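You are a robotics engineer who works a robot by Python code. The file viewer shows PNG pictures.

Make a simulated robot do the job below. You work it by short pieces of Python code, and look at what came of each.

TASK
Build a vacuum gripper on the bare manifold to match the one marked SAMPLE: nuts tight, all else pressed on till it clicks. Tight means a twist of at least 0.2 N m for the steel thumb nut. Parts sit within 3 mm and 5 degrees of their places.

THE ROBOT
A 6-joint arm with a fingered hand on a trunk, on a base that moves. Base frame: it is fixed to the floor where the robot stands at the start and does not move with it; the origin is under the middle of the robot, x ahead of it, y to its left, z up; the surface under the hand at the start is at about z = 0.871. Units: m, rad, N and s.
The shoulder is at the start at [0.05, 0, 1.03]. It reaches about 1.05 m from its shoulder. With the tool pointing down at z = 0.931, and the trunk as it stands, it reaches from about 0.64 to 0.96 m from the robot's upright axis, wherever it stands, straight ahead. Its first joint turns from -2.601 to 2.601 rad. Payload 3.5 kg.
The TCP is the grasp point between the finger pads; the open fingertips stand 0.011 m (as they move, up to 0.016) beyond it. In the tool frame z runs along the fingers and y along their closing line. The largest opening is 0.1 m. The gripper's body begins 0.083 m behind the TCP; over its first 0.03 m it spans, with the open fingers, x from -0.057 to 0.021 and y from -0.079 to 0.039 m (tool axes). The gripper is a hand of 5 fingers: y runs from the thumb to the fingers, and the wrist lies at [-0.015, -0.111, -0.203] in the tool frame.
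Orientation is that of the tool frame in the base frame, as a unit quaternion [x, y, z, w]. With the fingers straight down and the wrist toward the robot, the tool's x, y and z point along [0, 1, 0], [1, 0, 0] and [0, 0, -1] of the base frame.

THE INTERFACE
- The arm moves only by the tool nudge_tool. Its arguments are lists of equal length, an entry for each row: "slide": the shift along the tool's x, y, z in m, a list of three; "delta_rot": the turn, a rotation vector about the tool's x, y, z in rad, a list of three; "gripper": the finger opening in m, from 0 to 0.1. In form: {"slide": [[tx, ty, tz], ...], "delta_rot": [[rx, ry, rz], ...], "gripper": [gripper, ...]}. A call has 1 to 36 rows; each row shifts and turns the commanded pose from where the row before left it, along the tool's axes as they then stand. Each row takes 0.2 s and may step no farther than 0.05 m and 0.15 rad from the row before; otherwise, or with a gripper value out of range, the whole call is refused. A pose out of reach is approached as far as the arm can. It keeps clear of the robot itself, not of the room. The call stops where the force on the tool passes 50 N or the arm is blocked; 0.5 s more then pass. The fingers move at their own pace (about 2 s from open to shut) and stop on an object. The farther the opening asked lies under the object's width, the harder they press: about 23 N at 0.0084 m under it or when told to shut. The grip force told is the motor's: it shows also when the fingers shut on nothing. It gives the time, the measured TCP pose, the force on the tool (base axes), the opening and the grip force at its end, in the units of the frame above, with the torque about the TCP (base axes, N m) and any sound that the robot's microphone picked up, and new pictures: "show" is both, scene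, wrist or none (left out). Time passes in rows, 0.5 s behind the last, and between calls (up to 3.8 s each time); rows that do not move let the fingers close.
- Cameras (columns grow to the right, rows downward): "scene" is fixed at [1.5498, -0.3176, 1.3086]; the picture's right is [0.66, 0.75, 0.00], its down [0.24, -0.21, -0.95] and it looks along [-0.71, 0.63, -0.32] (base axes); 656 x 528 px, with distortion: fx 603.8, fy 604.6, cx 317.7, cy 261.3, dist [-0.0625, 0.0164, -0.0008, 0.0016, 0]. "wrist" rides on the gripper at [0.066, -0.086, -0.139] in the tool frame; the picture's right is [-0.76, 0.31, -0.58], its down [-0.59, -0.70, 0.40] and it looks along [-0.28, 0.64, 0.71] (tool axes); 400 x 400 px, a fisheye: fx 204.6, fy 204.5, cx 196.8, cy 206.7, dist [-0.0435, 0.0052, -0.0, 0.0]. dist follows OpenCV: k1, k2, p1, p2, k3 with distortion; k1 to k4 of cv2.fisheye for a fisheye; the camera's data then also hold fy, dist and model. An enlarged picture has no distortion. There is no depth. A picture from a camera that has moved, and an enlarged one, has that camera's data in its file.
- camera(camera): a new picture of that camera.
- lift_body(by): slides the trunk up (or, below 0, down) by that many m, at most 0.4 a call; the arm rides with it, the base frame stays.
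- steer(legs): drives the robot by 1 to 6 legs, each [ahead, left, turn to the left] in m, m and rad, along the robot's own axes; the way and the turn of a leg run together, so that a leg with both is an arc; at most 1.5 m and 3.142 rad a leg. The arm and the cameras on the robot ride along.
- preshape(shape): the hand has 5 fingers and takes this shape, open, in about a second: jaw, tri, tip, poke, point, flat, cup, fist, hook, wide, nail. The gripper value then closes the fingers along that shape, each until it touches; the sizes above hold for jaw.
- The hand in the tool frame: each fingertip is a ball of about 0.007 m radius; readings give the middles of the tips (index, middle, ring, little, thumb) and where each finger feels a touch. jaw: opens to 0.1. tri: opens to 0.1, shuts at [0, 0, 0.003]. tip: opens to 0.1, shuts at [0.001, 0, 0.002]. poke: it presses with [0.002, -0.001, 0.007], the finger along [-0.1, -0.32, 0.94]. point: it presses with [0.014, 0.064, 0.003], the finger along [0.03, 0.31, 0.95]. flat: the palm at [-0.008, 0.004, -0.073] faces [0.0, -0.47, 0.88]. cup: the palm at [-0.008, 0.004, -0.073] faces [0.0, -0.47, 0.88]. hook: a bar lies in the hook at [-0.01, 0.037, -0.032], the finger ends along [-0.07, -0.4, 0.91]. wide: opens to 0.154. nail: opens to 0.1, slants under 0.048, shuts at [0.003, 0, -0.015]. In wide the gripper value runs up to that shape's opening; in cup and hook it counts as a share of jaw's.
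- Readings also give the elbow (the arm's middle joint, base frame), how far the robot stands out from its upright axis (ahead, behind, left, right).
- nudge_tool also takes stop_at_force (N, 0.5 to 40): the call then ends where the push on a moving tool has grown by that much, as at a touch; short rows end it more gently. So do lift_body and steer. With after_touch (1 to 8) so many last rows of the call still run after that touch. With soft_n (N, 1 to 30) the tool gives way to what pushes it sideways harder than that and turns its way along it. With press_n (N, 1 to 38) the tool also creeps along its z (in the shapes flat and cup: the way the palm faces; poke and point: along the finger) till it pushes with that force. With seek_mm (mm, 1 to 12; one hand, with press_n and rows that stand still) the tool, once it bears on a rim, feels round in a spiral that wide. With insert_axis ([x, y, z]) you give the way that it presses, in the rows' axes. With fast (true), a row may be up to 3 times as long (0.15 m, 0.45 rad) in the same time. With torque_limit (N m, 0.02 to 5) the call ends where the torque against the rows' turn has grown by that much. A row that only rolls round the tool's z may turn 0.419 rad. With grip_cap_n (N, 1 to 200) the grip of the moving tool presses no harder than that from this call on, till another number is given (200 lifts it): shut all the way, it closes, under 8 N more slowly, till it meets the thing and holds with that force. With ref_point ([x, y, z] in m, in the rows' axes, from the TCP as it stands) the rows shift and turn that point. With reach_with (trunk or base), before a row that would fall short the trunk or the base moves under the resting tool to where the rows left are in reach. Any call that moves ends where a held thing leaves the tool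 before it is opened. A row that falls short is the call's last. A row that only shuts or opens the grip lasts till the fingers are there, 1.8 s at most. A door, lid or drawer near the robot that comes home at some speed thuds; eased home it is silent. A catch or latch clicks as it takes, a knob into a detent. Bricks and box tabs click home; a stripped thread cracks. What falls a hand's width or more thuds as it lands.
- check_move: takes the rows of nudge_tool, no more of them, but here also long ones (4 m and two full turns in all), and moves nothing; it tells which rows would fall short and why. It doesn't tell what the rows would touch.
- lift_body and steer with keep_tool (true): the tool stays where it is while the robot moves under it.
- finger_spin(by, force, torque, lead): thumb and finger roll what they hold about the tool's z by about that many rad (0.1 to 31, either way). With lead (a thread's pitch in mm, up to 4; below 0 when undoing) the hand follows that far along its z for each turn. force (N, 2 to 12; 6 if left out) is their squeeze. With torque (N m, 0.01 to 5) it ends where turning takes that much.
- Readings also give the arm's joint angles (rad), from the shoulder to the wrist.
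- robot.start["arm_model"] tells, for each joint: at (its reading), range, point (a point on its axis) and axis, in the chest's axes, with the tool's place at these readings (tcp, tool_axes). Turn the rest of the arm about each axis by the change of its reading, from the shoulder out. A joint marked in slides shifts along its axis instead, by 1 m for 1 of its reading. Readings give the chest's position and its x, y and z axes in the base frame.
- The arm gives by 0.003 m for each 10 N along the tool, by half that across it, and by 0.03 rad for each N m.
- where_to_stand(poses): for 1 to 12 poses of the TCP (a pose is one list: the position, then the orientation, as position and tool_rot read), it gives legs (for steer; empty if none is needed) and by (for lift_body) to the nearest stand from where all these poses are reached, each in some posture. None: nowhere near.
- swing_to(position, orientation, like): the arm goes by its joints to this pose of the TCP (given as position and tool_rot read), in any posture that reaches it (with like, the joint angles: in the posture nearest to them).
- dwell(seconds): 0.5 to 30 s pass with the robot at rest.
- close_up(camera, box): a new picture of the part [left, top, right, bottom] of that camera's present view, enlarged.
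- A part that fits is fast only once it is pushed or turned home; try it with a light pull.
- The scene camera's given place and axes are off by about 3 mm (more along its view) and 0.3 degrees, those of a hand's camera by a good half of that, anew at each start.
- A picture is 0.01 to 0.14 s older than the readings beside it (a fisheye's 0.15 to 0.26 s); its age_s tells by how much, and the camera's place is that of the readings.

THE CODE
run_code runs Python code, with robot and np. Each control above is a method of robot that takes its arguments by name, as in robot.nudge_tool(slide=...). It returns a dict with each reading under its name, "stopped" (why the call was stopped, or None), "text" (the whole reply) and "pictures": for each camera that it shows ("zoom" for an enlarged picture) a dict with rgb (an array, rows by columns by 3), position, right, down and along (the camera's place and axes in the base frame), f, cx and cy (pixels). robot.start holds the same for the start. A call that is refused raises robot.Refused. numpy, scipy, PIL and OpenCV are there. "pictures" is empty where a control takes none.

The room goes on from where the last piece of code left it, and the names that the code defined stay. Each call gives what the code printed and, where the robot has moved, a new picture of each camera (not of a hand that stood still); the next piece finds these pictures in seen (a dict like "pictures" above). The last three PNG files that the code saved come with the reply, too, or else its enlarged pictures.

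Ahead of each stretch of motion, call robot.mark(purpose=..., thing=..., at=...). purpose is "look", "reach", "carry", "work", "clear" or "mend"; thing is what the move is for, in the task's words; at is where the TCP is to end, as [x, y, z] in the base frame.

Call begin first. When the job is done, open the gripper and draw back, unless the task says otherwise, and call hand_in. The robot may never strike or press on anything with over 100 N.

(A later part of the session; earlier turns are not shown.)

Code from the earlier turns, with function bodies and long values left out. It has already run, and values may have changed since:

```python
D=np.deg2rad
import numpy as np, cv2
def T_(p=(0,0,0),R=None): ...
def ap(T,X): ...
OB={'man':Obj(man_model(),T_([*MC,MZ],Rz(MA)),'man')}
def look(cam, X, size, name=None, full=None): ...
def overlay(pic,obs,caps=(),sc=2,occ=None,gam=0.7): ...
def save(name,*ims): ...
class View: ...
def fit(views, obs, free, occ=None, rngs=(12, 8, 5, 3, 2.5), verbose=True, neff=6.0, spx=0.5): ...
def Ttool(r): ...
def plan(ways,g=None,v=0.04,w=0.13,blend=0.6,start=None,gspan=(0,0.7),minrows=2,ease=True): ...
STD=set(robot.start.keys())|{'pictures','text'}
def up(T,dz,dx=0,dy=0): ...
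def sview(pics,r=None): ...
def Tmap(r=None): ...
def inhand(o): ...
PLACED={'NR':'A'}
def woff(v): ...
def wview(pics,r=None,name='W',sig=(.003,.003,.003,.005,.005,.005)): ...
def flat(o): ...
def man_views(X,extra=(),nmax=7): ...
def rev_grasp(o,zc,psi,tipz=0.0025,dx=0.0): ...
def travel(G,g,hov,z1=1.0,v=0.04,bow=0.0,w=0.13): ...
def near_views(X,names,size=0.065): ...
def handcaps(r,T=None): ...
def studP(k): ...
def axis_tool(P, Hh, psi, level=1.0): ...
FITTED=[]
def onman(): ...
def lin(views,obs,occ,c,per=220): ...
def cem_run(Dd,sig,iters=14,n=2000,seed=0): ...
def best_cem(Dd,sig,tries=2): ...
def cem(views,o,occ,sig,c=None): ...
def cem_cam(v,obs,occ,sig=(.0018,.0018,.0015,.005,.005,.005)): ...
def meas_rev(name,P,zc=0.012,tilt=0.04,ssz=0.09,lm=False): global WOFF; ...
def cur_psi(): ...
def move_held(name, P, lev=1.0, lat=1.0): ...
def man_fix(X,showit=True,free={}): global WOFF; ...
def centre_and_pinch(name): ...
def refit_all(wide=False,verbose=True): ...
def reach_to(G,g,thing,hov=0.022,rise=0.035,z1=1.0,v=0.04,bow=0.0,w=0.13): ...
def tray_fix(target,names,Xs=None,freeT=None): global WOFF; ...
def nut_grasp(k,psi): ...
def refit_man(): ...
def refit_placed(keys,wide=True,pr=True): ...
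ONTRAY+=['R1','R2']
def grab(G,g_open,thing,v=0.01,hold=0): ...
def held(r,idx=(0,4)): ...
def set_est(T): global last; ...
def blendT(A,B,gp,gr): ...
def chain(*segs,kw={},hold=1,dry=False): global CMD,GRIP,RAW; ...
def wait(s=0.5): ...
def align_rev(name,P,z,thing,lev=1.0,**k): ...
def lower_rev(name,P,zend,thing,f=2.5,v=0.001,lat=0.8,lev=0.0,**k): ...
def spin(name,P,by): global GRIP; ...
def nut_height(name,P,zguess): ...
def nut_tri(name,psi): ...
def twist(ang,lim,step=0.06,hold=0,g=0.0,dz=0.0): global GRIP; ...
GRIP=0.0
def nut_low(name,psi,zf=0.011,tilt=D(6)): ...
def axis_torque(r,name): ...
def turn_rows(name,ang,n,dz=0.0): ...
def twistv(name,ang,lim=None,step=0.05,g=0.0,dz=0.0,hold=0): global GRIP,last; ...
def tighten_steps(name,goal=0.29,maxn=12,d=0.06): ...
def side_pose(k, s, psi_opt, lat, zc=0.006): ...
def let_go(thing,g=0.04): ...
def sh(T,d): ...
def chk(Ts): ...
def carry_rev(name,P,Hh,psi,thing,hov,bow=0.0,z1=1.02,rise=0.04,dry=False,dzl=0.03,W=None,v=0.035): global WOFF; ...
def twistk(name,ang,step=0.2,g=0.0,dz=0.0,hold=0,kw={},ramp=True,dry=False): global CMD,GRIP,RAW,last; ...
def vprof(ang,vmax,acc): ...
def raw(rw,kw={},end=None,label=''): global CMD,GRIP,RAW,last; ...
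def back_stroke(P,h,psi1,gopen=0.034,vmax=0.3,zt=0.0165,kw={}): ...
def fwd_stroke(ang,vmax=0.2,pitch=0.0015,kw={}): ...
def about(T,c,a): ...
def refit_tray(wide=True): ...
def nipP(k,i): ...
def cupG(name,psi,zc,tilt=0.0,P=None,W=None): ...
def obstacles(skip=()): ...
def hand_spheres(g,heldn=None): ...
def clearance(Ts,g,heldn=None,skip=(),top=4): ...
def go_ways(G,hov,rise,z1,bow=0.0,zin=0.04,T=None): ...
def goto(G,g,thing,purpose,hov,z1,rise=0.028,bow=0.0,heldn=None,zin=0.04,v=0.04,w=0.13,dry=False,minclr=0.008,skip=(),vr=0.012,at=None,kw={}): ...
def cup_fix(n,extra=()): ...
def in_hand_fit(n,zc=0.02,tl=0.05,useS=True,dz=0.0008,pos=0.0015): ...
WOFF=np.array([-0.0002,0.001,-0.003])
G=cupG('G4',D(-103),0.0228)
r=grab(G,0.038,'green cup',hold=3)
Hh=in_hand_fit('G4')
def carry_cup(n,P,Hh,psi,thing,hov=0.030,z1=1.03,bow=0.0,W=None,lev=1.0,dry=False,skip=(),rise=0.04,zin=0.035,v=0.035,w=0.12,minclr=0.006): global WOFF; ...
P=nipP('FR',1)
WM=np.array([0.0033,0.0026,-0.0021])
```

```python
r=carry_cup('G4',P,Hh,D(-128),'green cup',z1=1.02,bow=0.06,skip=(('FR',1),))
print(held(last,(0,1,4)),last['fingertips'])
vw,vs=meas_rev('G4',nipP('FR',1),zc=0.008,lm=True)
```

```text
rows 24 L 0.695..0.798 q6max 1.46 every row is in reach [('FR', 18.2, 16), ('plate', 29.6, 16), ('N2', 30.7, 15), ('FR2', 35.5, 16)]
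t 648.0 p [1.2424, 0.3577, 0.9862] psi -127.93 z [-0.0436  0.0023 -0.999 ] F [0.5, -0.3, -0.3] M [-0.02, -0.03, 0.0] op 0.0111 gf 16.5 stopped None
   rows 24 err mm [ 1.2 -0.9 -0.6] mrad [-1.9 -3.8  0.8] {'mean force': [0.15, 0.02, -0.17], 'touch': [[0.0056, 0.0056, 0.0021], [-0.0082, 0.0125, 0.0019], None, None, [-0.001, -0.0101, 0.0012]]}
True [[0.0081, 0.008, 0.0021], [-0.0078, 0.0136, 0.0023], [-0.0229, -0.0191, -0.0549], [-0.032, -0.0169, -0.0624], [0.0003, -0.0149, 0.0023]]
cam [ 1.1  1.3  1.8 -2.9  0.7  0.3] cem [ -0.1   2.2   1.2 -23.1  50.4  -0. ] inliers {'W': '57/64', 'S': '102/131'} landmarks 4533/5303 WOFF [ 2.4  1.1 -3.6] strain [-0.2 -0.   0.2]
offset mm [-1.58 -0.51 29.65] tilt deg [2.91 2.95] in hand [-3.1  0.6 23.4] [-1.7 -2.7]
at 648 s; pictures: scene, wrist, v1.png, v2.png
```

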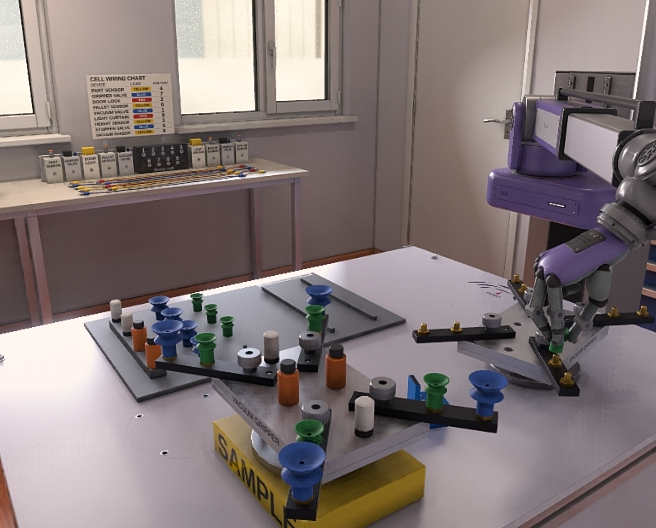

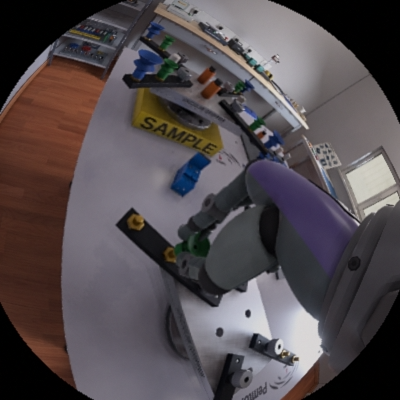

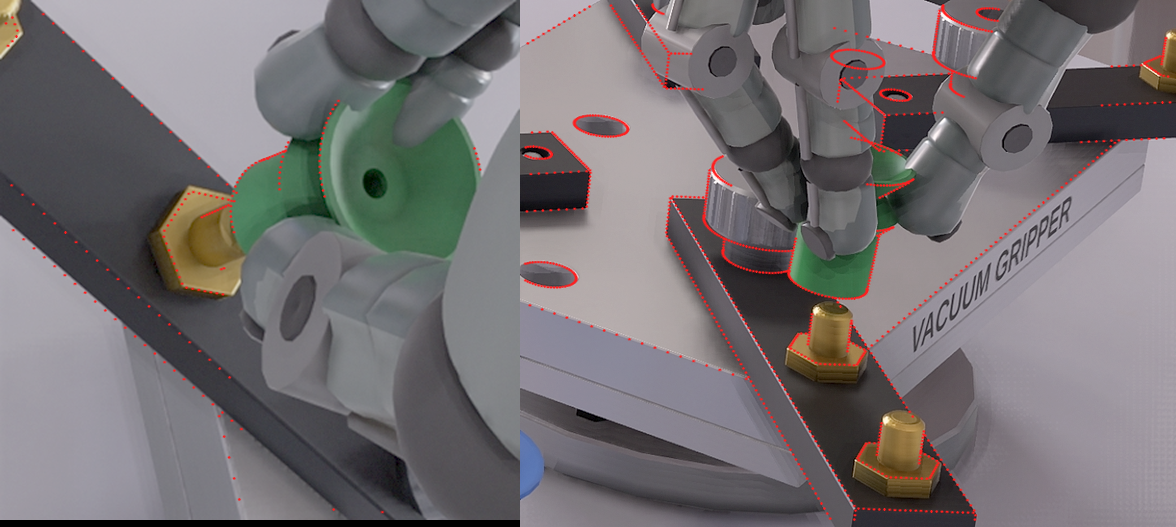

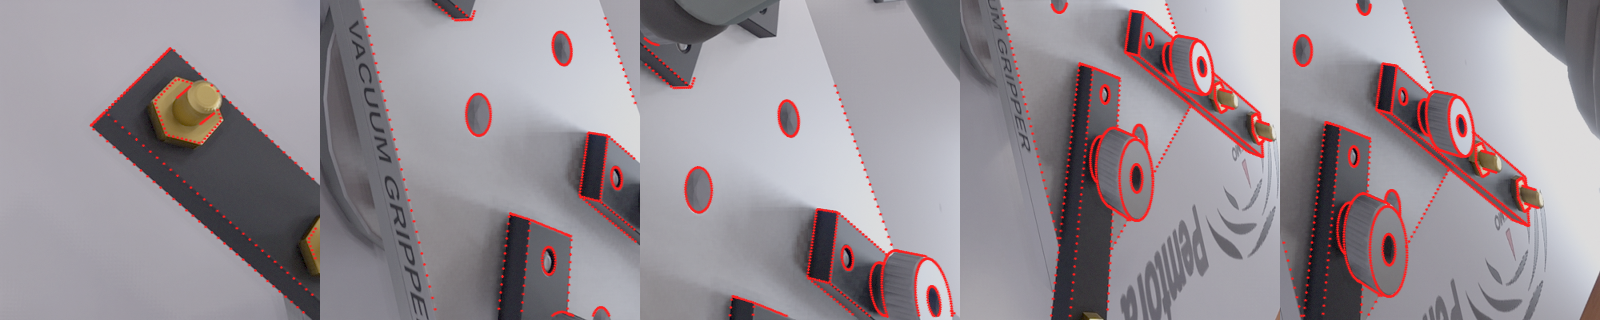

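```python
NUTS={'N1':'FL','N2':'FR','N3':'NR','N4':'NL'}
def sync_nuts():
    for n,k in NUTS.items(): OB[n].T=T_(studP(k)+[0,0,0.010])
sync_nuts()
def meas_part(name,P,local,zc=0.008,tilt=0.04,ssz=0.09,lm=False,Xl=(),ws=2.,pos=0.0012):
    global WOFF
    o=OB[name]; H0=inhand(o); X=ap(o.T,[0,0,zc]); vw,Sf=man_views(X,extra=Xl,nmax=6); vs=sview([look('scene',X,ssz,full=Sf)]); fixed=[q for q in onman() if q is not o]; occ=fixed+[o]
    cc=cem_cam(vw,fixed,occ)
    s0=fit([vw],fixed,{},occ=occ,rngs=(5,3,2.5),verbose=False); Wg=woff(vw)
    v1=View(vw.raw[:1+len(Xl)],np.zeros(6),vw.caps,'W'); v1.d=vw.d.copy(); v1.d0=vw.d.copy(); v1.sig=np.array([1e-3,1e-3,7e-4,1e-3,1e-3,1e-3])
    sl=fit([v1],local,{},occ=occ,rngs=(9,6,4,2.5),verbose=False); WOFF=woff(v1); o.T=Tmap()@H0; caps=handcaps(last,Tmap())
    v2=View(vw.raw[:1],np.zeros(6),caps,'W'); v2.d=v1.d.copy(); v2.d0=v1.d.copy(); v2.sig=np.array([1e-4,1e-4,2e-4,3e-4,3e-4,3e-4]); vs.wt=ws; vs.caps=caps
    c=cem([v2,vs],o,occ,[pos,pos,pos,tilt,tilt,0],c=Tmap()[:3,3])
    s=fit([v2,vs],[o],{name:[.003,.003,.003,.05,.05,0]},occ=occ,rngs=(5,3,2.5,2.5),verbose=False); Hh=inhand(o)
    print('cem',c,'inl',{k[0]:'%d/%d'%(a[1],a[0]) for k,a in s.items() if k[1]==name},'lm %d/%d'%tuple(np.sum(list(s0.values()),0)[::-1]),'loc %d/%d'%tuple(np.sum(list(sl.values()),0)[::-1]),'Wg',np.round(Wg*1000,1),'WOFF',np.round(WOFF*1000,1))
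    print('offset mm',np.round((o.T[:3,3]-P)*1000,2),'tilt deg',np.round(np.rad2deg(o.T[:2,2]),2),'in hand',np.round(Hh[:3,3]*1000,1),np.round(np.rad2deg(Hh[:2,2]),1))
    save('v1',overlay(v2.pics[0],occ,caps,sc=1.3,gam=.5),overlay(vs.pics[0],occ,caps,sc=1,gam=.6))
    if lm: save('v2',*[overlay(p,fixed,vw.caps,sc=0.8,gam=.5,occ=occ) for p in vw.pics[1:6]])
    return v2,vs
def meas_cup(n,k,i,**kw):
    return meas_part(n,nipP(k,i),[OB[PLACED[k]]],Xl=[nipP(k,3-i)+[0,0,0.014]],**kw)
v2,vs=meas_cup('G4','FR',1,lm=True)
```

```text
Traceback (most recent call last):
  File "code154", line 22, in <module>
    v2,vs=meas_cup('G4','FR',1,lm=True)
          ~~~~~~~~^^^^^^^^^^^^^^^^^^^^^
  File "code154", line 21, in meas_cup
    return meas_part(n,nipP(k,i),[OB[PLACED[k]]],Xl=[nipP(k,3-i)+[0,0,0.014]],**kw)
  File "code154", line 11, in meas_part
    sl=fit([v1],local,{},occ=occ,rngs=(9,6,4,2.5),verbose=False); WOFF=woff(v1); o.T=Tmap()@H0; caps=handcaps(last,Tmap())
                                                                       ~~~~^^^^
  File "code51", line 3, in woff
    def woff(v): return Tvis(v)[:3,3]-v.T[:3,3]
                                      ^^^
AttributeError: 'View' object has no attribute 'T'
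at 648 s; pictures: 1447_zoom.png, 1448_zoom.png, 1449_zoom.png
```

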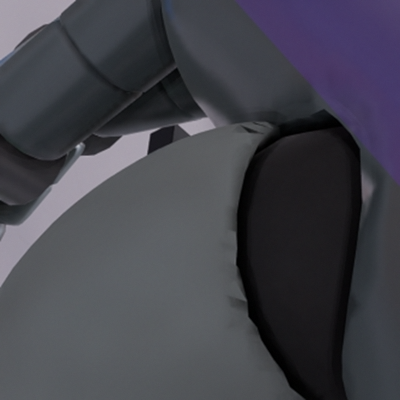

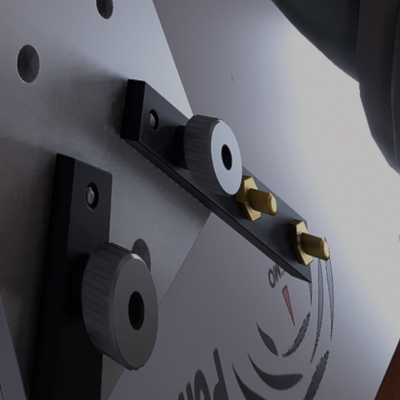

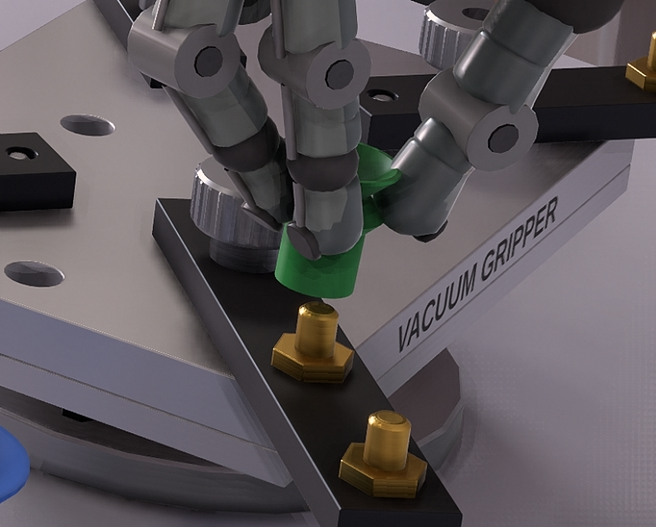

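```python
def subview(vw,n,sig,caps=None):
    v=View(vw.raw[:n],np.zeros(6),vw.caps if caps is None else caps,'W'); v.d=vw.d.copy(); v.d0=vw.d.copy(); v.sig=np.array(sig)
    for k,a in vw.__dict__.items():
        if k not in v.__dict__: setattr(v,k,a)
    return v
def meas_part(name,P,local,zc=0.008,tilt=0.04,ssz=0.09,lm=False,Xl=(),ws=2.,pos=0.0012):
    global WOFF
    o=OB[name]; H0=inhand(o); X=ap(o.T,[0,0,zc]); vw,Sf=man_views(X,extra=Xl,nmax=6); vs=sview([look('scene',X,ssz,full=Sf)]); fixed=[q for q in onman() if q is not o]; occ=fixed+[o]
    cc=cem_cam(vw,fixed,occ)
    s0=fit([vw],fixed,{},occ=occ,rngs=(5,3,2.5),verbose=False); Wg=woff(vw)
    v1=subview(vw,1+len(Xl),[1e-3,1e-3,7e-4,1e-3,1e-3,1e-3])
    sl=fit([v1],local,{},occ=occ,rngs=(9,6,4,2.5),verbose=False); WOFF=woff(v1); o.T=Tmap()@H0; caps=handcaps(last,Tmap())
    v2=subview(v1,1,[1e-4,1e-4,2e-4,3e-4,3e-4,3e-4],caps); vs.wt=ws; vs.caps=caps
    c=cem([v2,vs],o,occ,[pos,pos,pos,tilt,tilt,0],c=Tmap()[:3,3])
    s=fit([v2,vs],[o],{name:[.003,.003,.003,.05,.05,0]},occ=occ,rngs=(5,3,2.5,2.5),verbose=False); Hh=inhand(o)
    print('cem',c,'inl',{k[0]:'%d/%d'%(a[1],a[0]) for k,a in s.items() if k[1]==name},'lm %d/%d'%tuple(np.sum(list(s0.values()),0)[::-1]),'loc %d/%d'%tuple(np.sum(list(sl.values()),0)[::-1]),'Wg',np.round(Wg*1000,1),'WOFF',np.round(WOFF*1000,1))
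    print('offset mm',np.round((o.T[:3,3]-P)*1000,2),'tilt deg',np.round(np.rad2deg(o.T[:2,2]),2),'in hand',np.round(Hh[:3,3]*1000,1),np.round(np.rad2deg(Hh[:2,2]),1))
    save('v1',overlay(v2.pics[0],occ,caps,sc=1.3,gam=.5),overlay(vs.pics[0],occ,caps,sc=1,gam=.6))
    if lm: save('v2',*[overlay(p,fixed,vw.caps,sc=0.8,gam=.5,occ=occ) for p in vw.pics[1:6]])
    return v2,vs
v2,vs=meas_cup('G4','FR',1,lm=True)
```

```text
cem [ -0.4   0.5  -1.2 -13.    6.5  -0. ] inl {'W': '51/63', 'S': '102/129'} lm 3314/4053 loc 269/333 Wg [ 2.1  0.9 -4. ] WOFF [ 2.8  1.5 -2.4]
offset mm [-1.68 -0.24 29.51] tilt deg [2.68 3.19] in hand [-3.4  1.  24.8] [-2.1 -2.7]
at 648 s; pictures: v1.png, v2.png
```

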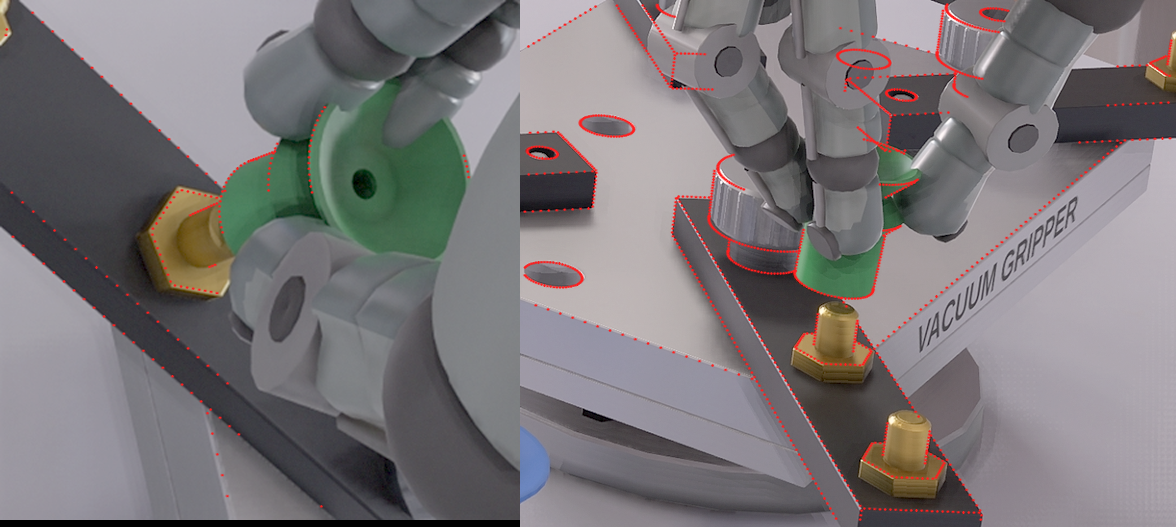

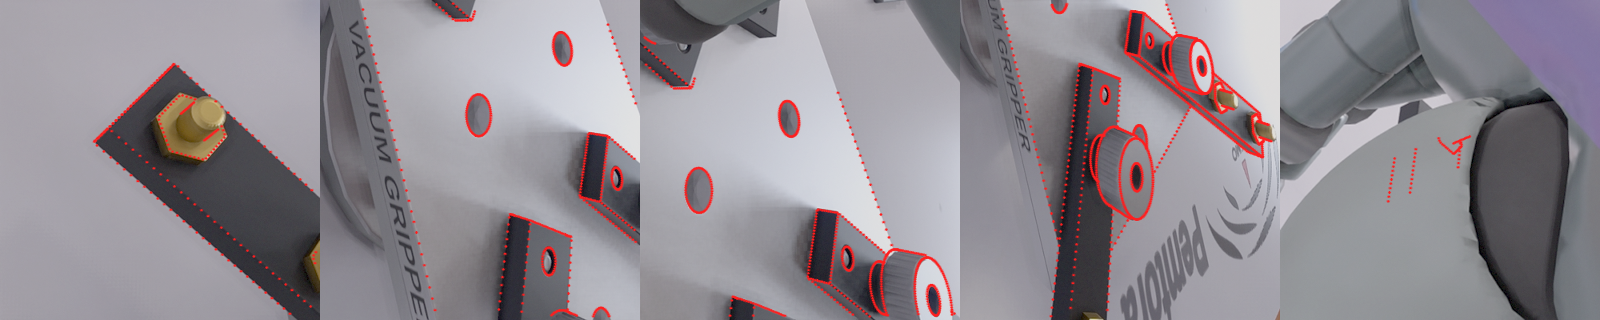

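```python
def align_part(n,P,z,thing,meas,lev=1.0,zend=0.014):
    Hh=inhand(OB[n]); T=move_held(n,P+[0,0,z],lev); robot.mark(purpose='carry',thing=thing,at=[float(x) for x in up(T,zend-z)[:3,3]])
    r=chain(([T],None,dict(v=0.003,w=0.03,minrows=2,ease=False)),hold=2); OB[n].T=Tmap()@Hh; print(r['fingertips'][0],r['fingertips'][1],r['fingertips'][4]); return meas()
v2,vs=align_part('G4',nipP('FR',1),0.0252,'green cup',lambda:meas_cup('G4','FR',1),lev=0.9)
```

```text
t 649.1 p [1.2426, 0.3572, 0.9816] psi -128.00 z [-0.0033  0.0519 -0.9986] F [0.7, 0.3, 0.3] M [0.01, -0.01, 0.01] op 0.0091 gf 15.6 stopped None
   rows 5 err mm [ 0.2  0.1 -0.6] mrad [-1.9 -1.1 -0.7] {'mean force': [-0.46, -0.15, -0.25], 'touch': [[0.0053, 0.006, 0.0024], [-0.0073, 0.0123, 0.003], None, None, [0.0014, -0.0088, 0.0021]]}
[0.0089, 0.0083, 0.0022] [-0.0067, 0.0131, 0.0032] [0.0026, -0.0129, 0.0031]
cem [ -0.5   0.5  -0.6 -48.  -53.    0. ] inl {'W': '37/54', 'S': '92/107'} lm 4505/5437 loc 262/317 Wg [ 2.   0.4 -3.6] WOFF [ 2.7  1.  -1.9]
offset mm [ 0.65 -1.26 24.49] tilt deg [-2.41  2.69] in hand [-2.3  1.2 25.8] [-5.6 -2.9]
at 649 s; pictures: scene, wrist, v1.png
```

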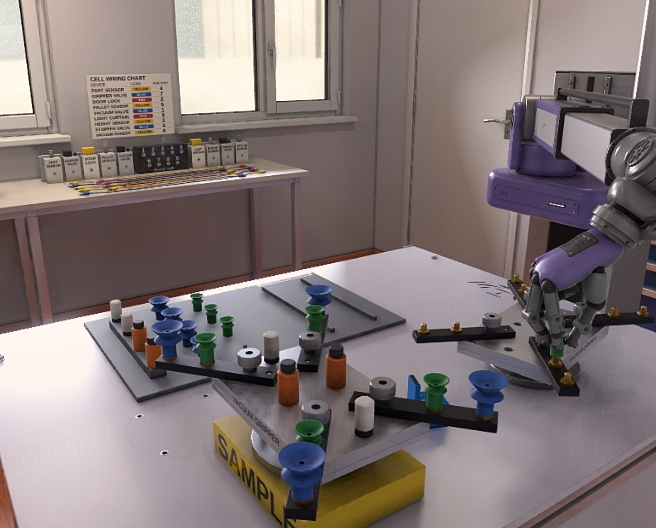

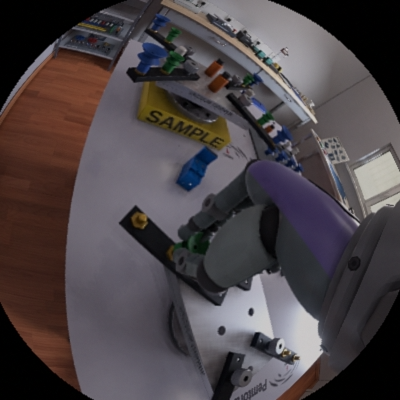

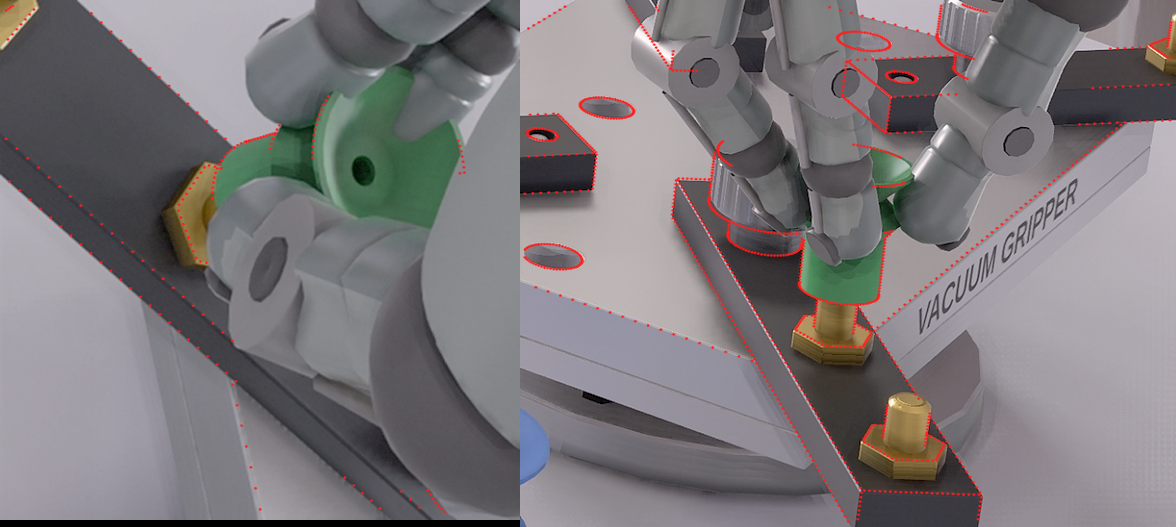

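```python
def sounds(r): return [(k,v) for k,v in r.items() if k not in STD and k not in('touch','mean force') and 'joints allow' not in k and not k.startswith('stopped')]
def lower_part(n,P,zend,thing,meas,f=4.0,v=0.0015,lat=0.8,lev=0.0,kw={}):
    Hh=inhand(OB[n]); z0=OB[n].T[2,3]-P[2]; T1=move_held(n,P+[0,0,z0-0.0006],lev,lat); T2=move_held(n,P+[0,0,zend],lev,lat)
    robot.mark(purpose='carry',thing=thing,at=[float(x) for x in T2[:3,3]])
    r=chain(([T1],None,dict(minrows=2,v=0.002)),([T2],None,dict(v=v,ease=False)),hold=0,kw=dict(stop_at_force=f,**kw)); print(r['fingertips'][0],r['fingertips'][1],r['fingertips'][4])
    OB[n].T=Tmap()@Hh; return meas()
v2,vs=lower_part('G4',nipP('FR',1),0.013,'green cup',lambda:meas_cup('G4','FR',1),lat=0.75,lev=0.4,kw=dict(grip_cap_n=11))
print(last['text'])
```

```text
t 650.9 p [1.2437, 0.3574, 0.9789] psi -128.03 z [-0.0208  0.0685 -0.9974] F [1.2, 0.0, 0.2] M [0.04, -0.02, 0.0] op 0.0102 gf 11.6 stopped stopped in row 7: the force on the tool changed by as much as was asked; the commanded pose now lies on the row's line, as far along as the tool got
   rows 10 err mm [ 1.3 -0.2  8.4] mrad [-3.6 -0.1 -0.1] {'touch': [[0.0043, 0.0075, 0.0029], [-0.0079, 0.0131, 0.0033], None, None, [-0.0011, -0.0093, 0.0017]]}
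[0.0085, 0.009, 0.0031] [-0.0093, 0.0141, 0.0037] [0.0, -0.0138, 0.0036]
cem [ -1.9   0.3   0.2   4.2 -24.5  -0. ] inl {'W': '47/64', 'S': '108/123'} lm 4452/5414 loc 254/318 Wg [ 1.2  0.1 -2.7] WOFF [ 2.   0.8 -0.8]
offset mm [-0.34 -0.34 22.48] tilt deg [-3.09 -0.04] in hand [-3.5  1.5 25.9] [-5.9 -0.5]
clock: 650.9
position: [1.2437, 0.3574, 0.9789]
tool_rot: [0.945, -0.325, -0.021, -0.029]
ft_force: [1.2, 0.0, 0.2]
moment: [0.04, -0.02, 0.0]
opening: 0.0102
grasp_force: 11.6
shape: tri
fingertips: [[0.0085, 0.009, 0.0031], [-0.0093, 0.0141, 0.0037], [-0.0234, -0.0196, -0.0546], [-0.0311, -0.0164, -0.0631], [0.0, -0.0138, 0.0036]]
touch: [[0.0043, 0.0075, 0.0029], [-0.0079, 0.0131, 0.0033], -, -, [-0.0011, -0.0093, 0.0017]]
joint angles: [-0.78, 1.581, 0.0, 0.312, -0.6, -1.48, 1.319]
elbow: [1.2426, 0.5209, 1.1876]
joints allow a turn about the tool's z of: [0.175, -2.269]
trunk travel left (down, up): [-0.676, 0.034]
robot x, y, heading: [0.8297, 1.12, -1.703]
stands out: [0.751, 0.333, 0.644, 0.31]
chest position: [0.8318, 1.1195, 1.181]
chest axes: [[-0.1311, -0.9914, -0.0007], [0.9914, -0.1311, -0.002], [0.0019, -0.001, 1.0]]
stopped in row 7: the force on the tool changed by as much as was asked; the commanded pose now lies on the row's line, as far along as the tool got
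at 651 s; pictures: scene, wrist, v1.png
```

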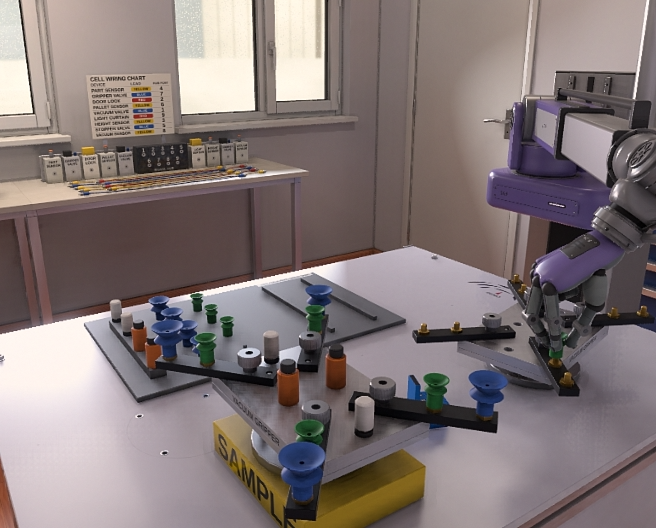

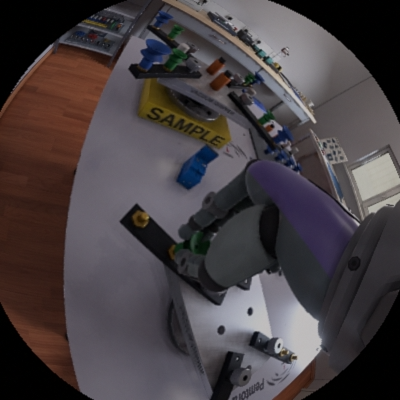

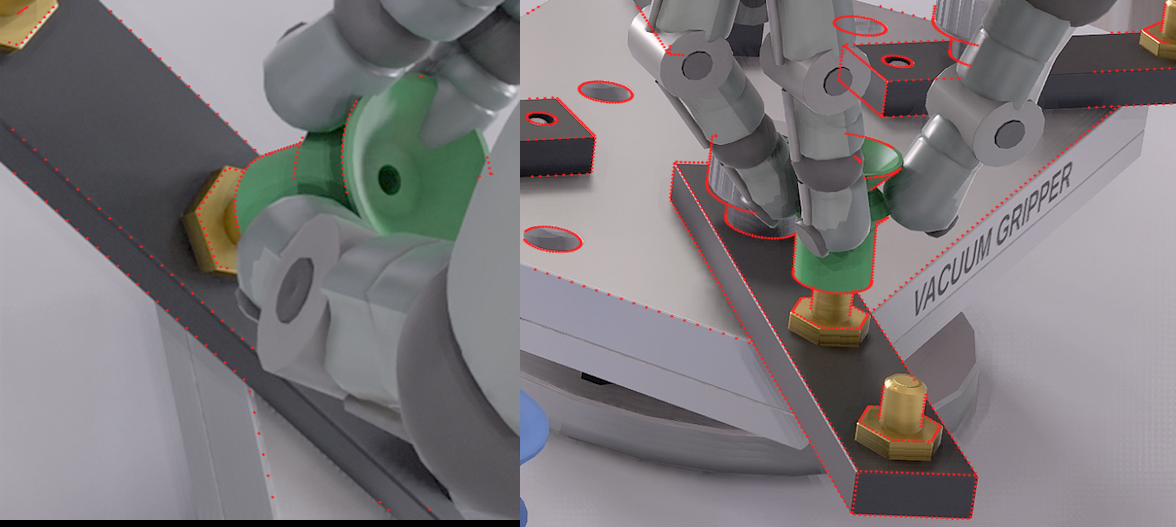

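```python
def push_part(n,P,dz,thing,meas=None,f=12.0,v=0.0012,lat=0.0,lev=0.0,kw={},hold=0):
    Hh=inhand(OB[n]); z0=OB[n].T[2,3]-P[2]; T2=move_held(n,P+[0,0,z0-dz],lev,lat)
    robot.mark(purpose='work',thing=thing,at=[float(x) for x in T2[:3,3]])
    r=chain(([T2],None,dict(v=v,ease=False)),hold=hold,kw=dict(stop_at_force=f,**kw)); print(r['fingertips'][0],r['fingertips'][1],r['fingertips'][4])
    OB[n].T=Tmap()@Hh
    return meas() if meas else None
v2,vs=push_part('G4',nipP('FR',1),0.0095,'green cup',lambda:meas_cup('G4','FR',1,pos=0.002),lev=0.3,lat=0.3)
print(last['text'][-300:])
```

```text
t 652.8 p [1.2434, 0.3565, 0.9735] psi -128.28 z [-0.0333  0.0687 -0.9971] F [1.9, -1.4, 5.9] M [-0.03, -0.05, 0.01] op 0.0101 gf 10.9 stopped None
   rows 8 err mm [-0.8 -1.   4.2] mrad [-2.2 -3.4 -4. ] {'touch': [[0.0035, 0.0066, 0.0026], [-0.0076, 0.0128, 0.0045], None, None, [-0.0014, -0.0089, 0.0019]]}
[0.0085, 0.009, 0.0031] [-0.0093, 0.0141, 0.0037] [0.0, -0.0138, 0.0036]
cem [ -0.    0.8   1.2 -55.9 -42.3  -0. ] inl {'W': '53/70', 'S': '98/119'} lm 4485/5392 loc 203/283 Wg [ 0.9  0.4 -0.1] WOFF [1.5 0.9 1.3]
offset mm [ 0.49 -0.63 15.74] tilt deg [-4.57  2.74] in hand [-2.2  1.2 25.1] [-9.4 -1.2]
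 about the tool's z of: [0.175, -2.269]
trunk travel left (down, up): [-0.676, 0.034]
robot x, y, heading: [0.8298, 1.12, -1.703]
stands out: [0.75, 0.333, 0.646, 0.31]
chest position: [0.8318, 1.1199, 1.1812]
chest axes: [[-0.131, -0.9914, -0.0004], [0.9914, -0.131, -0.002], [0.0019, -0.0007, 1.0]]
at 653 s; pictures: scene, wrist, v1.png
```

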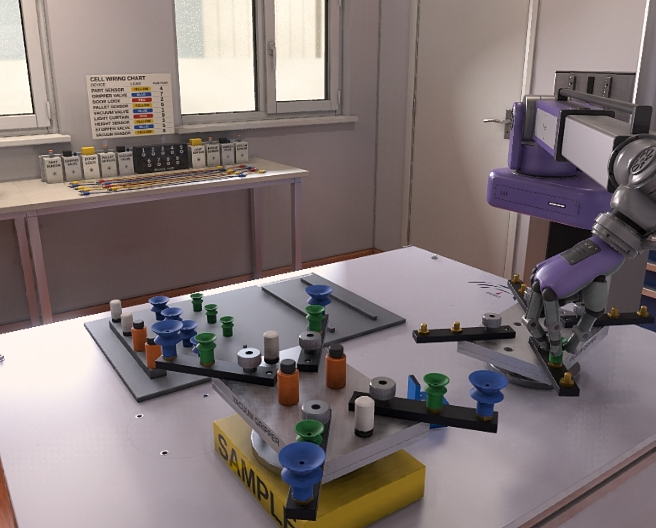

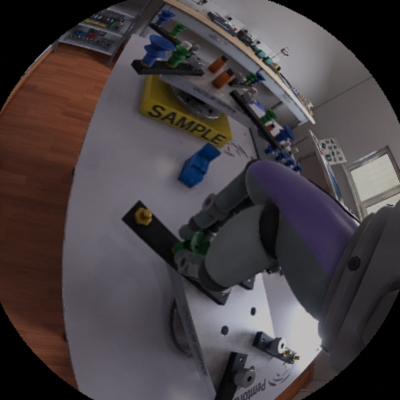

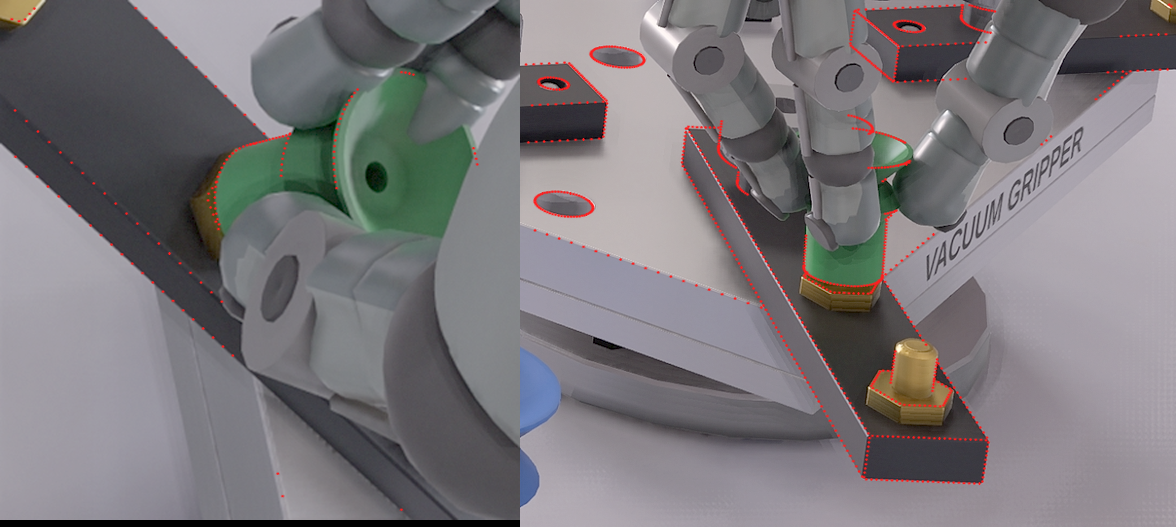

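```python
v2,vs=push_part('G4',nipP('FR',1),0.005,'green cup',lambda:meas_cup('G4','FR',1,pos=0.002),f=10,v=0.001,lev=0.5,lat=0.5,hold=1)
print(last['text'][:60], [l for l in last['text'].split('\n') if 'sound' in l or 'click' in l or 'heard' in l])
```

```text
t 654.3 p [1.2439, 0.3562, 0.9691] psi -128.09 z [-0.0717  0.0922 -0.9932] F [3.3, -2.0, 12.2] M [0.02, 0.06, -0.01] op 0.0101 gf 10.7 stopped None
   rows 7 err mm [-1.1 -1.   5. ] mrad [-2.3 -5.1  0.7] {'touch': [[0.0036, 0.0067, 0.0026], [-0.0078, 0.0129, 0.0032], None, None, [-0.0008, -0.0088, 0.0024]], 'heard': 'snap'}
[0.0085, 0.009, 0.0031] [-0.0087, 0.0139, 0.003] [0.0, -0.0138, 0.0036]
cem [ 0.2  0.1  0.5 -8.9 52.1  0. ] inl {'W': '50/66', 'S': '101/127'} lm 4481/5318 loc 211/276 Wg [1.3 0.3 2.4] WOFF [2.2 0.9 3.9]
offset mm [ 0.23 -0.39 14.21] tilt deg [-0.06  0.22] in hand [-2.8  1.6 24.3] [-7.  -1.7]
clock: 654.3
position: [1.2439, 0.3562, 0.9691]
tool_rot: [0 ['heard: snap']
at 654 s; pictures: scene, wrist, v1.png
```

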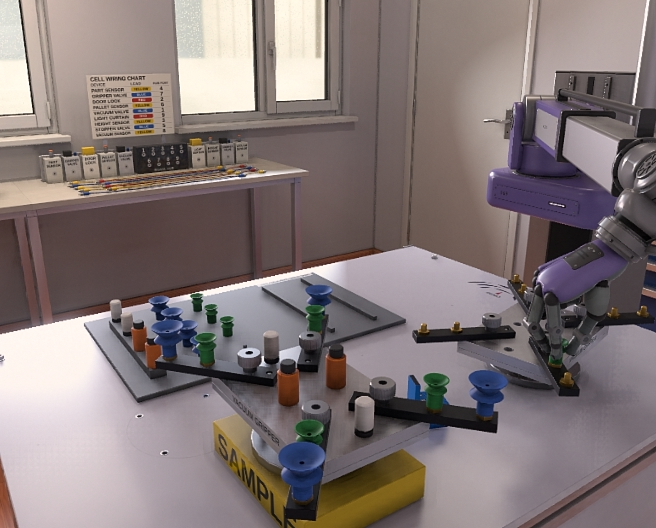

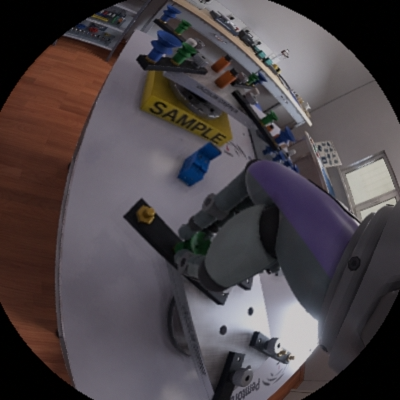

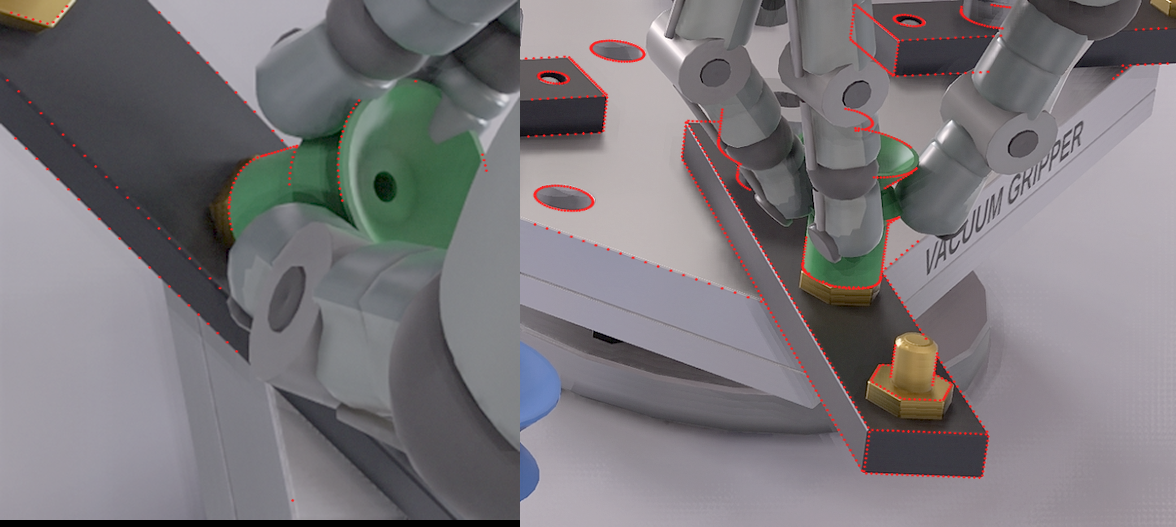

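```python
def pull_check(n,thing,dz,meas=None):
    T=Ttool(last); E=RAW; G=T.copy(); G[:2,3]+=0.6*(E[:2,3]-T[:2,3]); G=up(G,dz)
    robot.mark(purpose='work',thing=thing,at=[float(x) for x in G[:3,3]])
    r=chain(([G],None,dict(v=0.002,ease=False)),hold=2); return r
r=pull_check('G4','green cup',0.007); print(r['mean force'])
z=OB['G4'].T.copy(); vs=sview([look('scene',ap(z,[0,0,0.008]),0.09)]); save('v1',overlay(vs.pics[0],onman()+[OB['G4']],handcaps(last,Tmap()),sc=1,gam=.6))
```

```text
t 655.7 p [1.2431, 0.3562, 0.9713] psi -128.07 z [-0.0768  0.0898 -0.993 ] F [3.7, -1.0, 1.4] M [0.0, 0.01, -0.01] op 0.0096 gf 11.0 stopped None
   rows 6 err mm [-1.2 -0.4  0.2] mrad [-4.7 -0.   1. ] {'mean force': [3.82, 0.14, 1.53], 'touch': [[0.0046, 0.007, 0.0021], [-0.0076, 0.0131, 0.0025], None, None, [-0.001, -0.0092, 0.0025]]}
[3.82, 0.14, 1.53]
at 656 s; pictures: scene, wrist, v1.png
```

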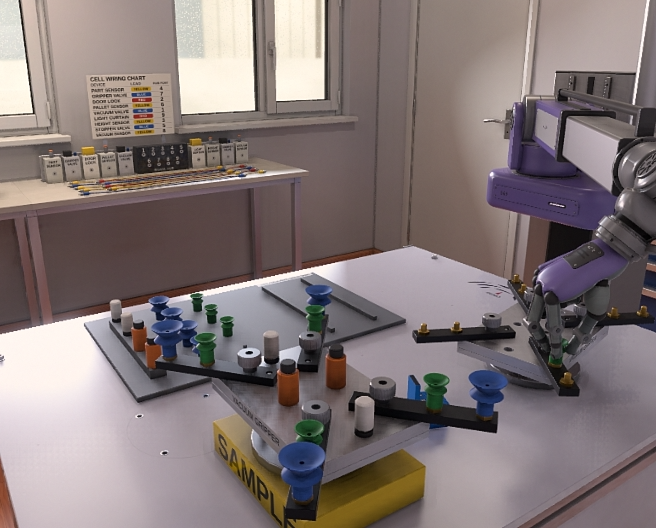

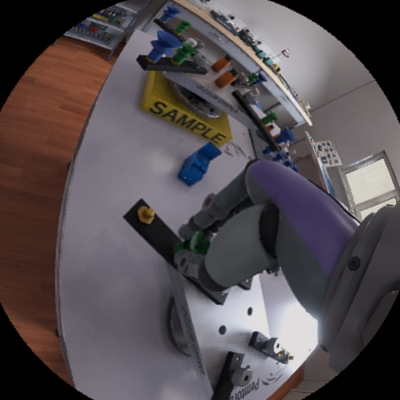

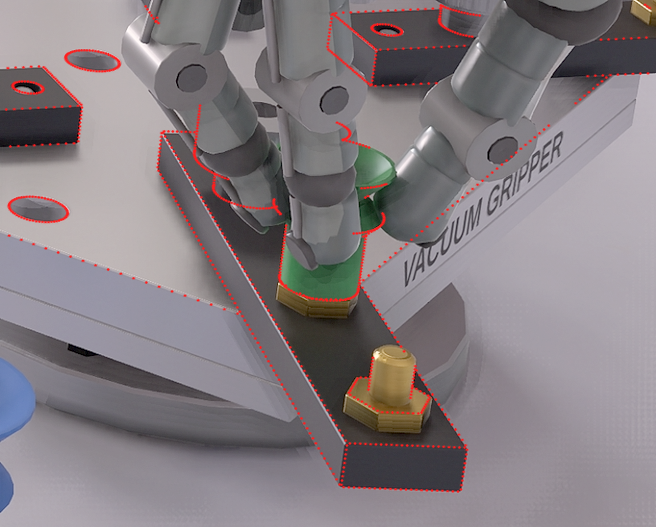

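```python
T=Ttool(last); G=sh(T,np.array([0.0015,0,0.003])); robot.mark(purpose='work',thing='green cup',at=[float(x) for x in G[:3,3]])
r=chain(([G],None,dict(v=0.0015,ease=False)),hold=2); print(r['mean force'])
vs=sview([look('scene',ap(z,[0,0,0.008]),0.09)]); save('v1',overlay(vs.pics[0],onman()+[OB['G4']],handcaps(last,Tmap()),sc=1,gam=.6))
```

```text
t 656.7 p [1.2449, 0.3573, 0.9714] psi -128.07 z [-0.0768  0.0898 -0.993 ] F [3.4, -0.1, -5.7] M [0.02, -0.02, -0.04] op 0.0092 gf 10.7 stopped None
   rows 5 err mm [-0.9  0.7 -2.7] mrad [-4.7 -0.   1. ] {'mean force': [3.37, 0.66, -4.5], 'touch': [[0.0037, 0.0068, 0.003], [-0.0076, 0.0124, 0.0041], None, None, [-0.0009, -0.0092, 0.0032]]}
[3.37, 0.66, -4.5]
at 657 s; pictures: scene, wrist, v1.png
```

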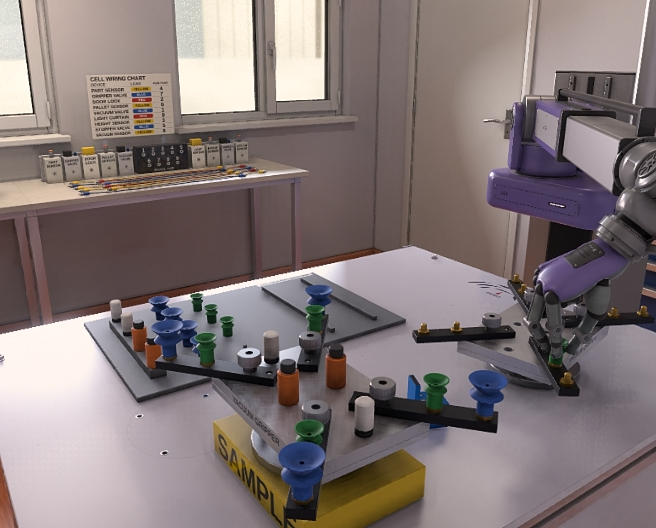

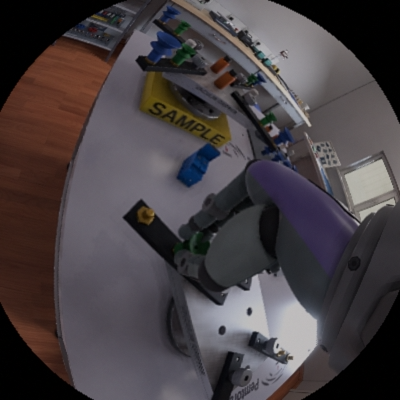

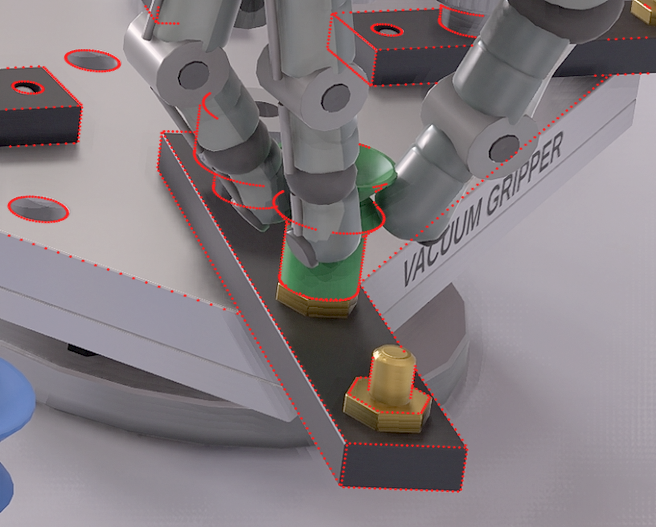

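```python
def release(n,thing,P,dz=-0.002,g=0.04):
    T=Ttool(last); G=up(T,dz); robot.mark(purpose='clear',thing=thing,at=[float(x) for x in up(T,0.03)[:3,3]])
    r=chain(([G],None,dict(minrows=1,ease=False)),([G],g,dict(minrows=1)),hold=0); set_est(CMD)
    OB[n].T=T_(P); 
    if n not in FITTED: FITTED.append(n)
    return r
CUPS={}
release('G4','green cup',nipP('FR',1)+[0,0,0.014]); CUPS['G4']=('FR',1)
vs=sview([look('scene',ap(OB['G4'].T,[0,0,0.008]),0.09)]); save('v2',overlay(vs.pics[0],onman(),handcaps(last,Tmap()),sc=1,gam=.6))
WOFF=np.array([0.0,0.0012,-0.0027]); G=cupG('G3',D(-103),0.0228)
r=goto(G,0.04,'green cup','reach',0.022,1.005,bow=0.06)
v=cup_fix('G3')
```

```text
t 658.6 p [1.2433, 0.3568, 0.9715] psi -128.07 z [-0.0793  0.0885 -0.9929] F [0.4, 0.6, -0.5] M [-0.04, -0.03, -0.02] op 0.0397 gf 0.1 stopped None
   rows 2 err mm [-2.5  0.2 -0.6] mrad [-6.   2.5  1.2] {}
rows 22 L 0.691..0.807 q6max 1.54 every row is in reach [('G3', 13.7, 15), ('B3', 17.2, 15), ('G4', 18.7, 0), ('N3', 28.9, 3)]
t 663.1 p [0.7688, 0.1729, 0.9261] psi -103.44 z [-0.006   0.0007 -1.    ] F [-0.4, -0.5, -0.7] M [-0.04, 0.01, 0.0] op 0.04 gf 0.1 stopped None
   rows 22 err mm [-2.7 -0.3 -0.9] mrad [ 0.7  6.  -7.7] {'mean force': [0.08, 0.03, 0.03]}
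cam [ 0.2 -0.6 -0.9  5.3 -6.   3.9] {'G3': '203/225', 'B3': '153/207', 'B2': '39/187', 'B4': '203/335'} WOFF [-0.3  1.7 -2. ] target in hand [ 1.5  0.3 48.1]
at 663 s; pictures: scene, wrist, v2.png, v1.png
```

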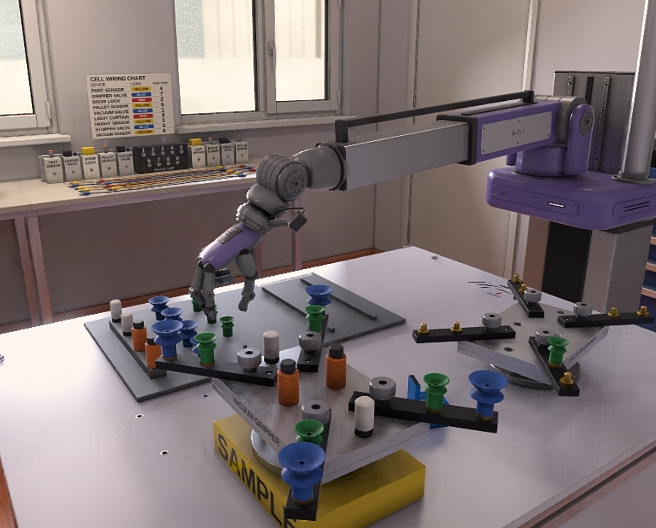

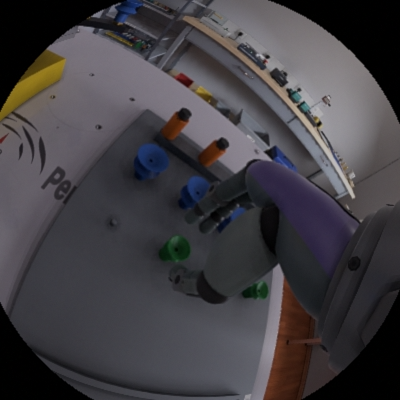

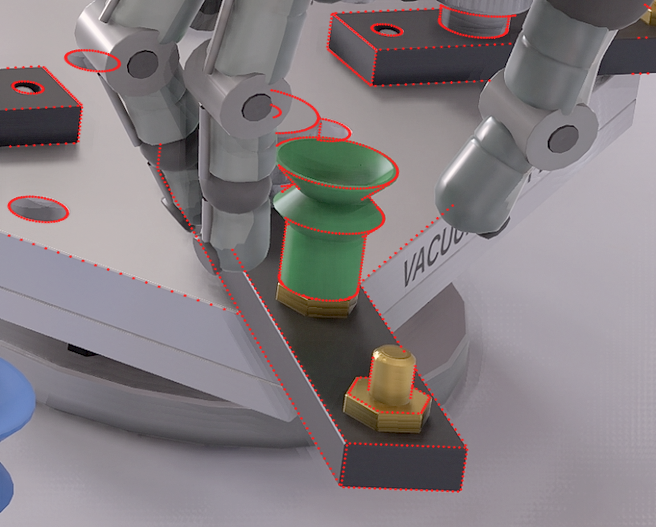

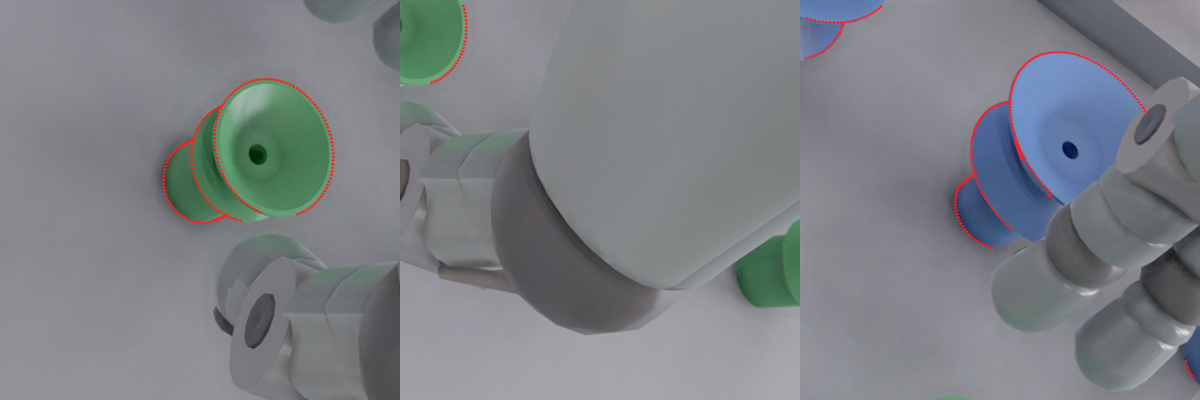

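```python
def grab2(G,g_open,thing,cap,v=0.01,hold=2):
    robot.mark(purpose='reach',thing=thing,at=[float(x) for x in G[:3,3]]); T=Ttool(last); dz=T[2,3]-G[2,3]
    return chain(([up(G,0.65*dz),G],g_open,dict(v=v,blend=0.4)),([G],0.0,dict(minrows=1)),hold=hold,kw=dict(grip_cap_n=cap))
pg=look('wrist',[0.8339,0.1652,0.88],0.04); pgs=look('scene',[0.8339,0.1652,0.88],0.04)
save('v2',overlay(pg,[],sc=1.3,gam=.5),overlay(pgs,[],sc=1,gam=.6))
G=cupG('G3',D(-103),0.0228)
r=grab2(G,0.038,'green cup',10); print(held(r,(0,1,4)),r['fingertips'])
Hh=in_hand_fit('G3')
```

```text
t 666.3 p [0.7699, 0.1741, 0.903] psi -102.86 z [ 0.0018 -0.0022 -1.    ] F [0.3, 0.9, 0.5] M [-0.02, 0.03, 0.01] op 0.0186 gf 10.1 stopped None
   rows 8 err mm [-1.9  1.4 -1.3] mrad [-2.2 -1.8  2.5] {'mean force': [-0.02, 0.13, 0.15], 'touch': [[0.0056, 0.0091, 0.0036], [-0.0071, 0.0088, 0.0031], None, None, [0.0007, -0.0118, 0.0013]]}
True [[0.0088, 0.0127, 0.0028], [-0.0094, 0.0126, 0.0047], [-0.0238, -0.0179, -0.0463], [-0.0307, -0.0168, -0.055], [0.0007, -0.0167, 0.002]]
cem [ -0.7   1.7   1.  -20.5 -41.9   0. ] {'W': '65/98', 'S': '159/165'} in hand [ 0.3 -0.2 24.5] [-3.1 -0.8] world tilt [-2.9  1.5] z 0.8775
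at 666 s; pictures: scene, wrist, v2.png, v1.png
```

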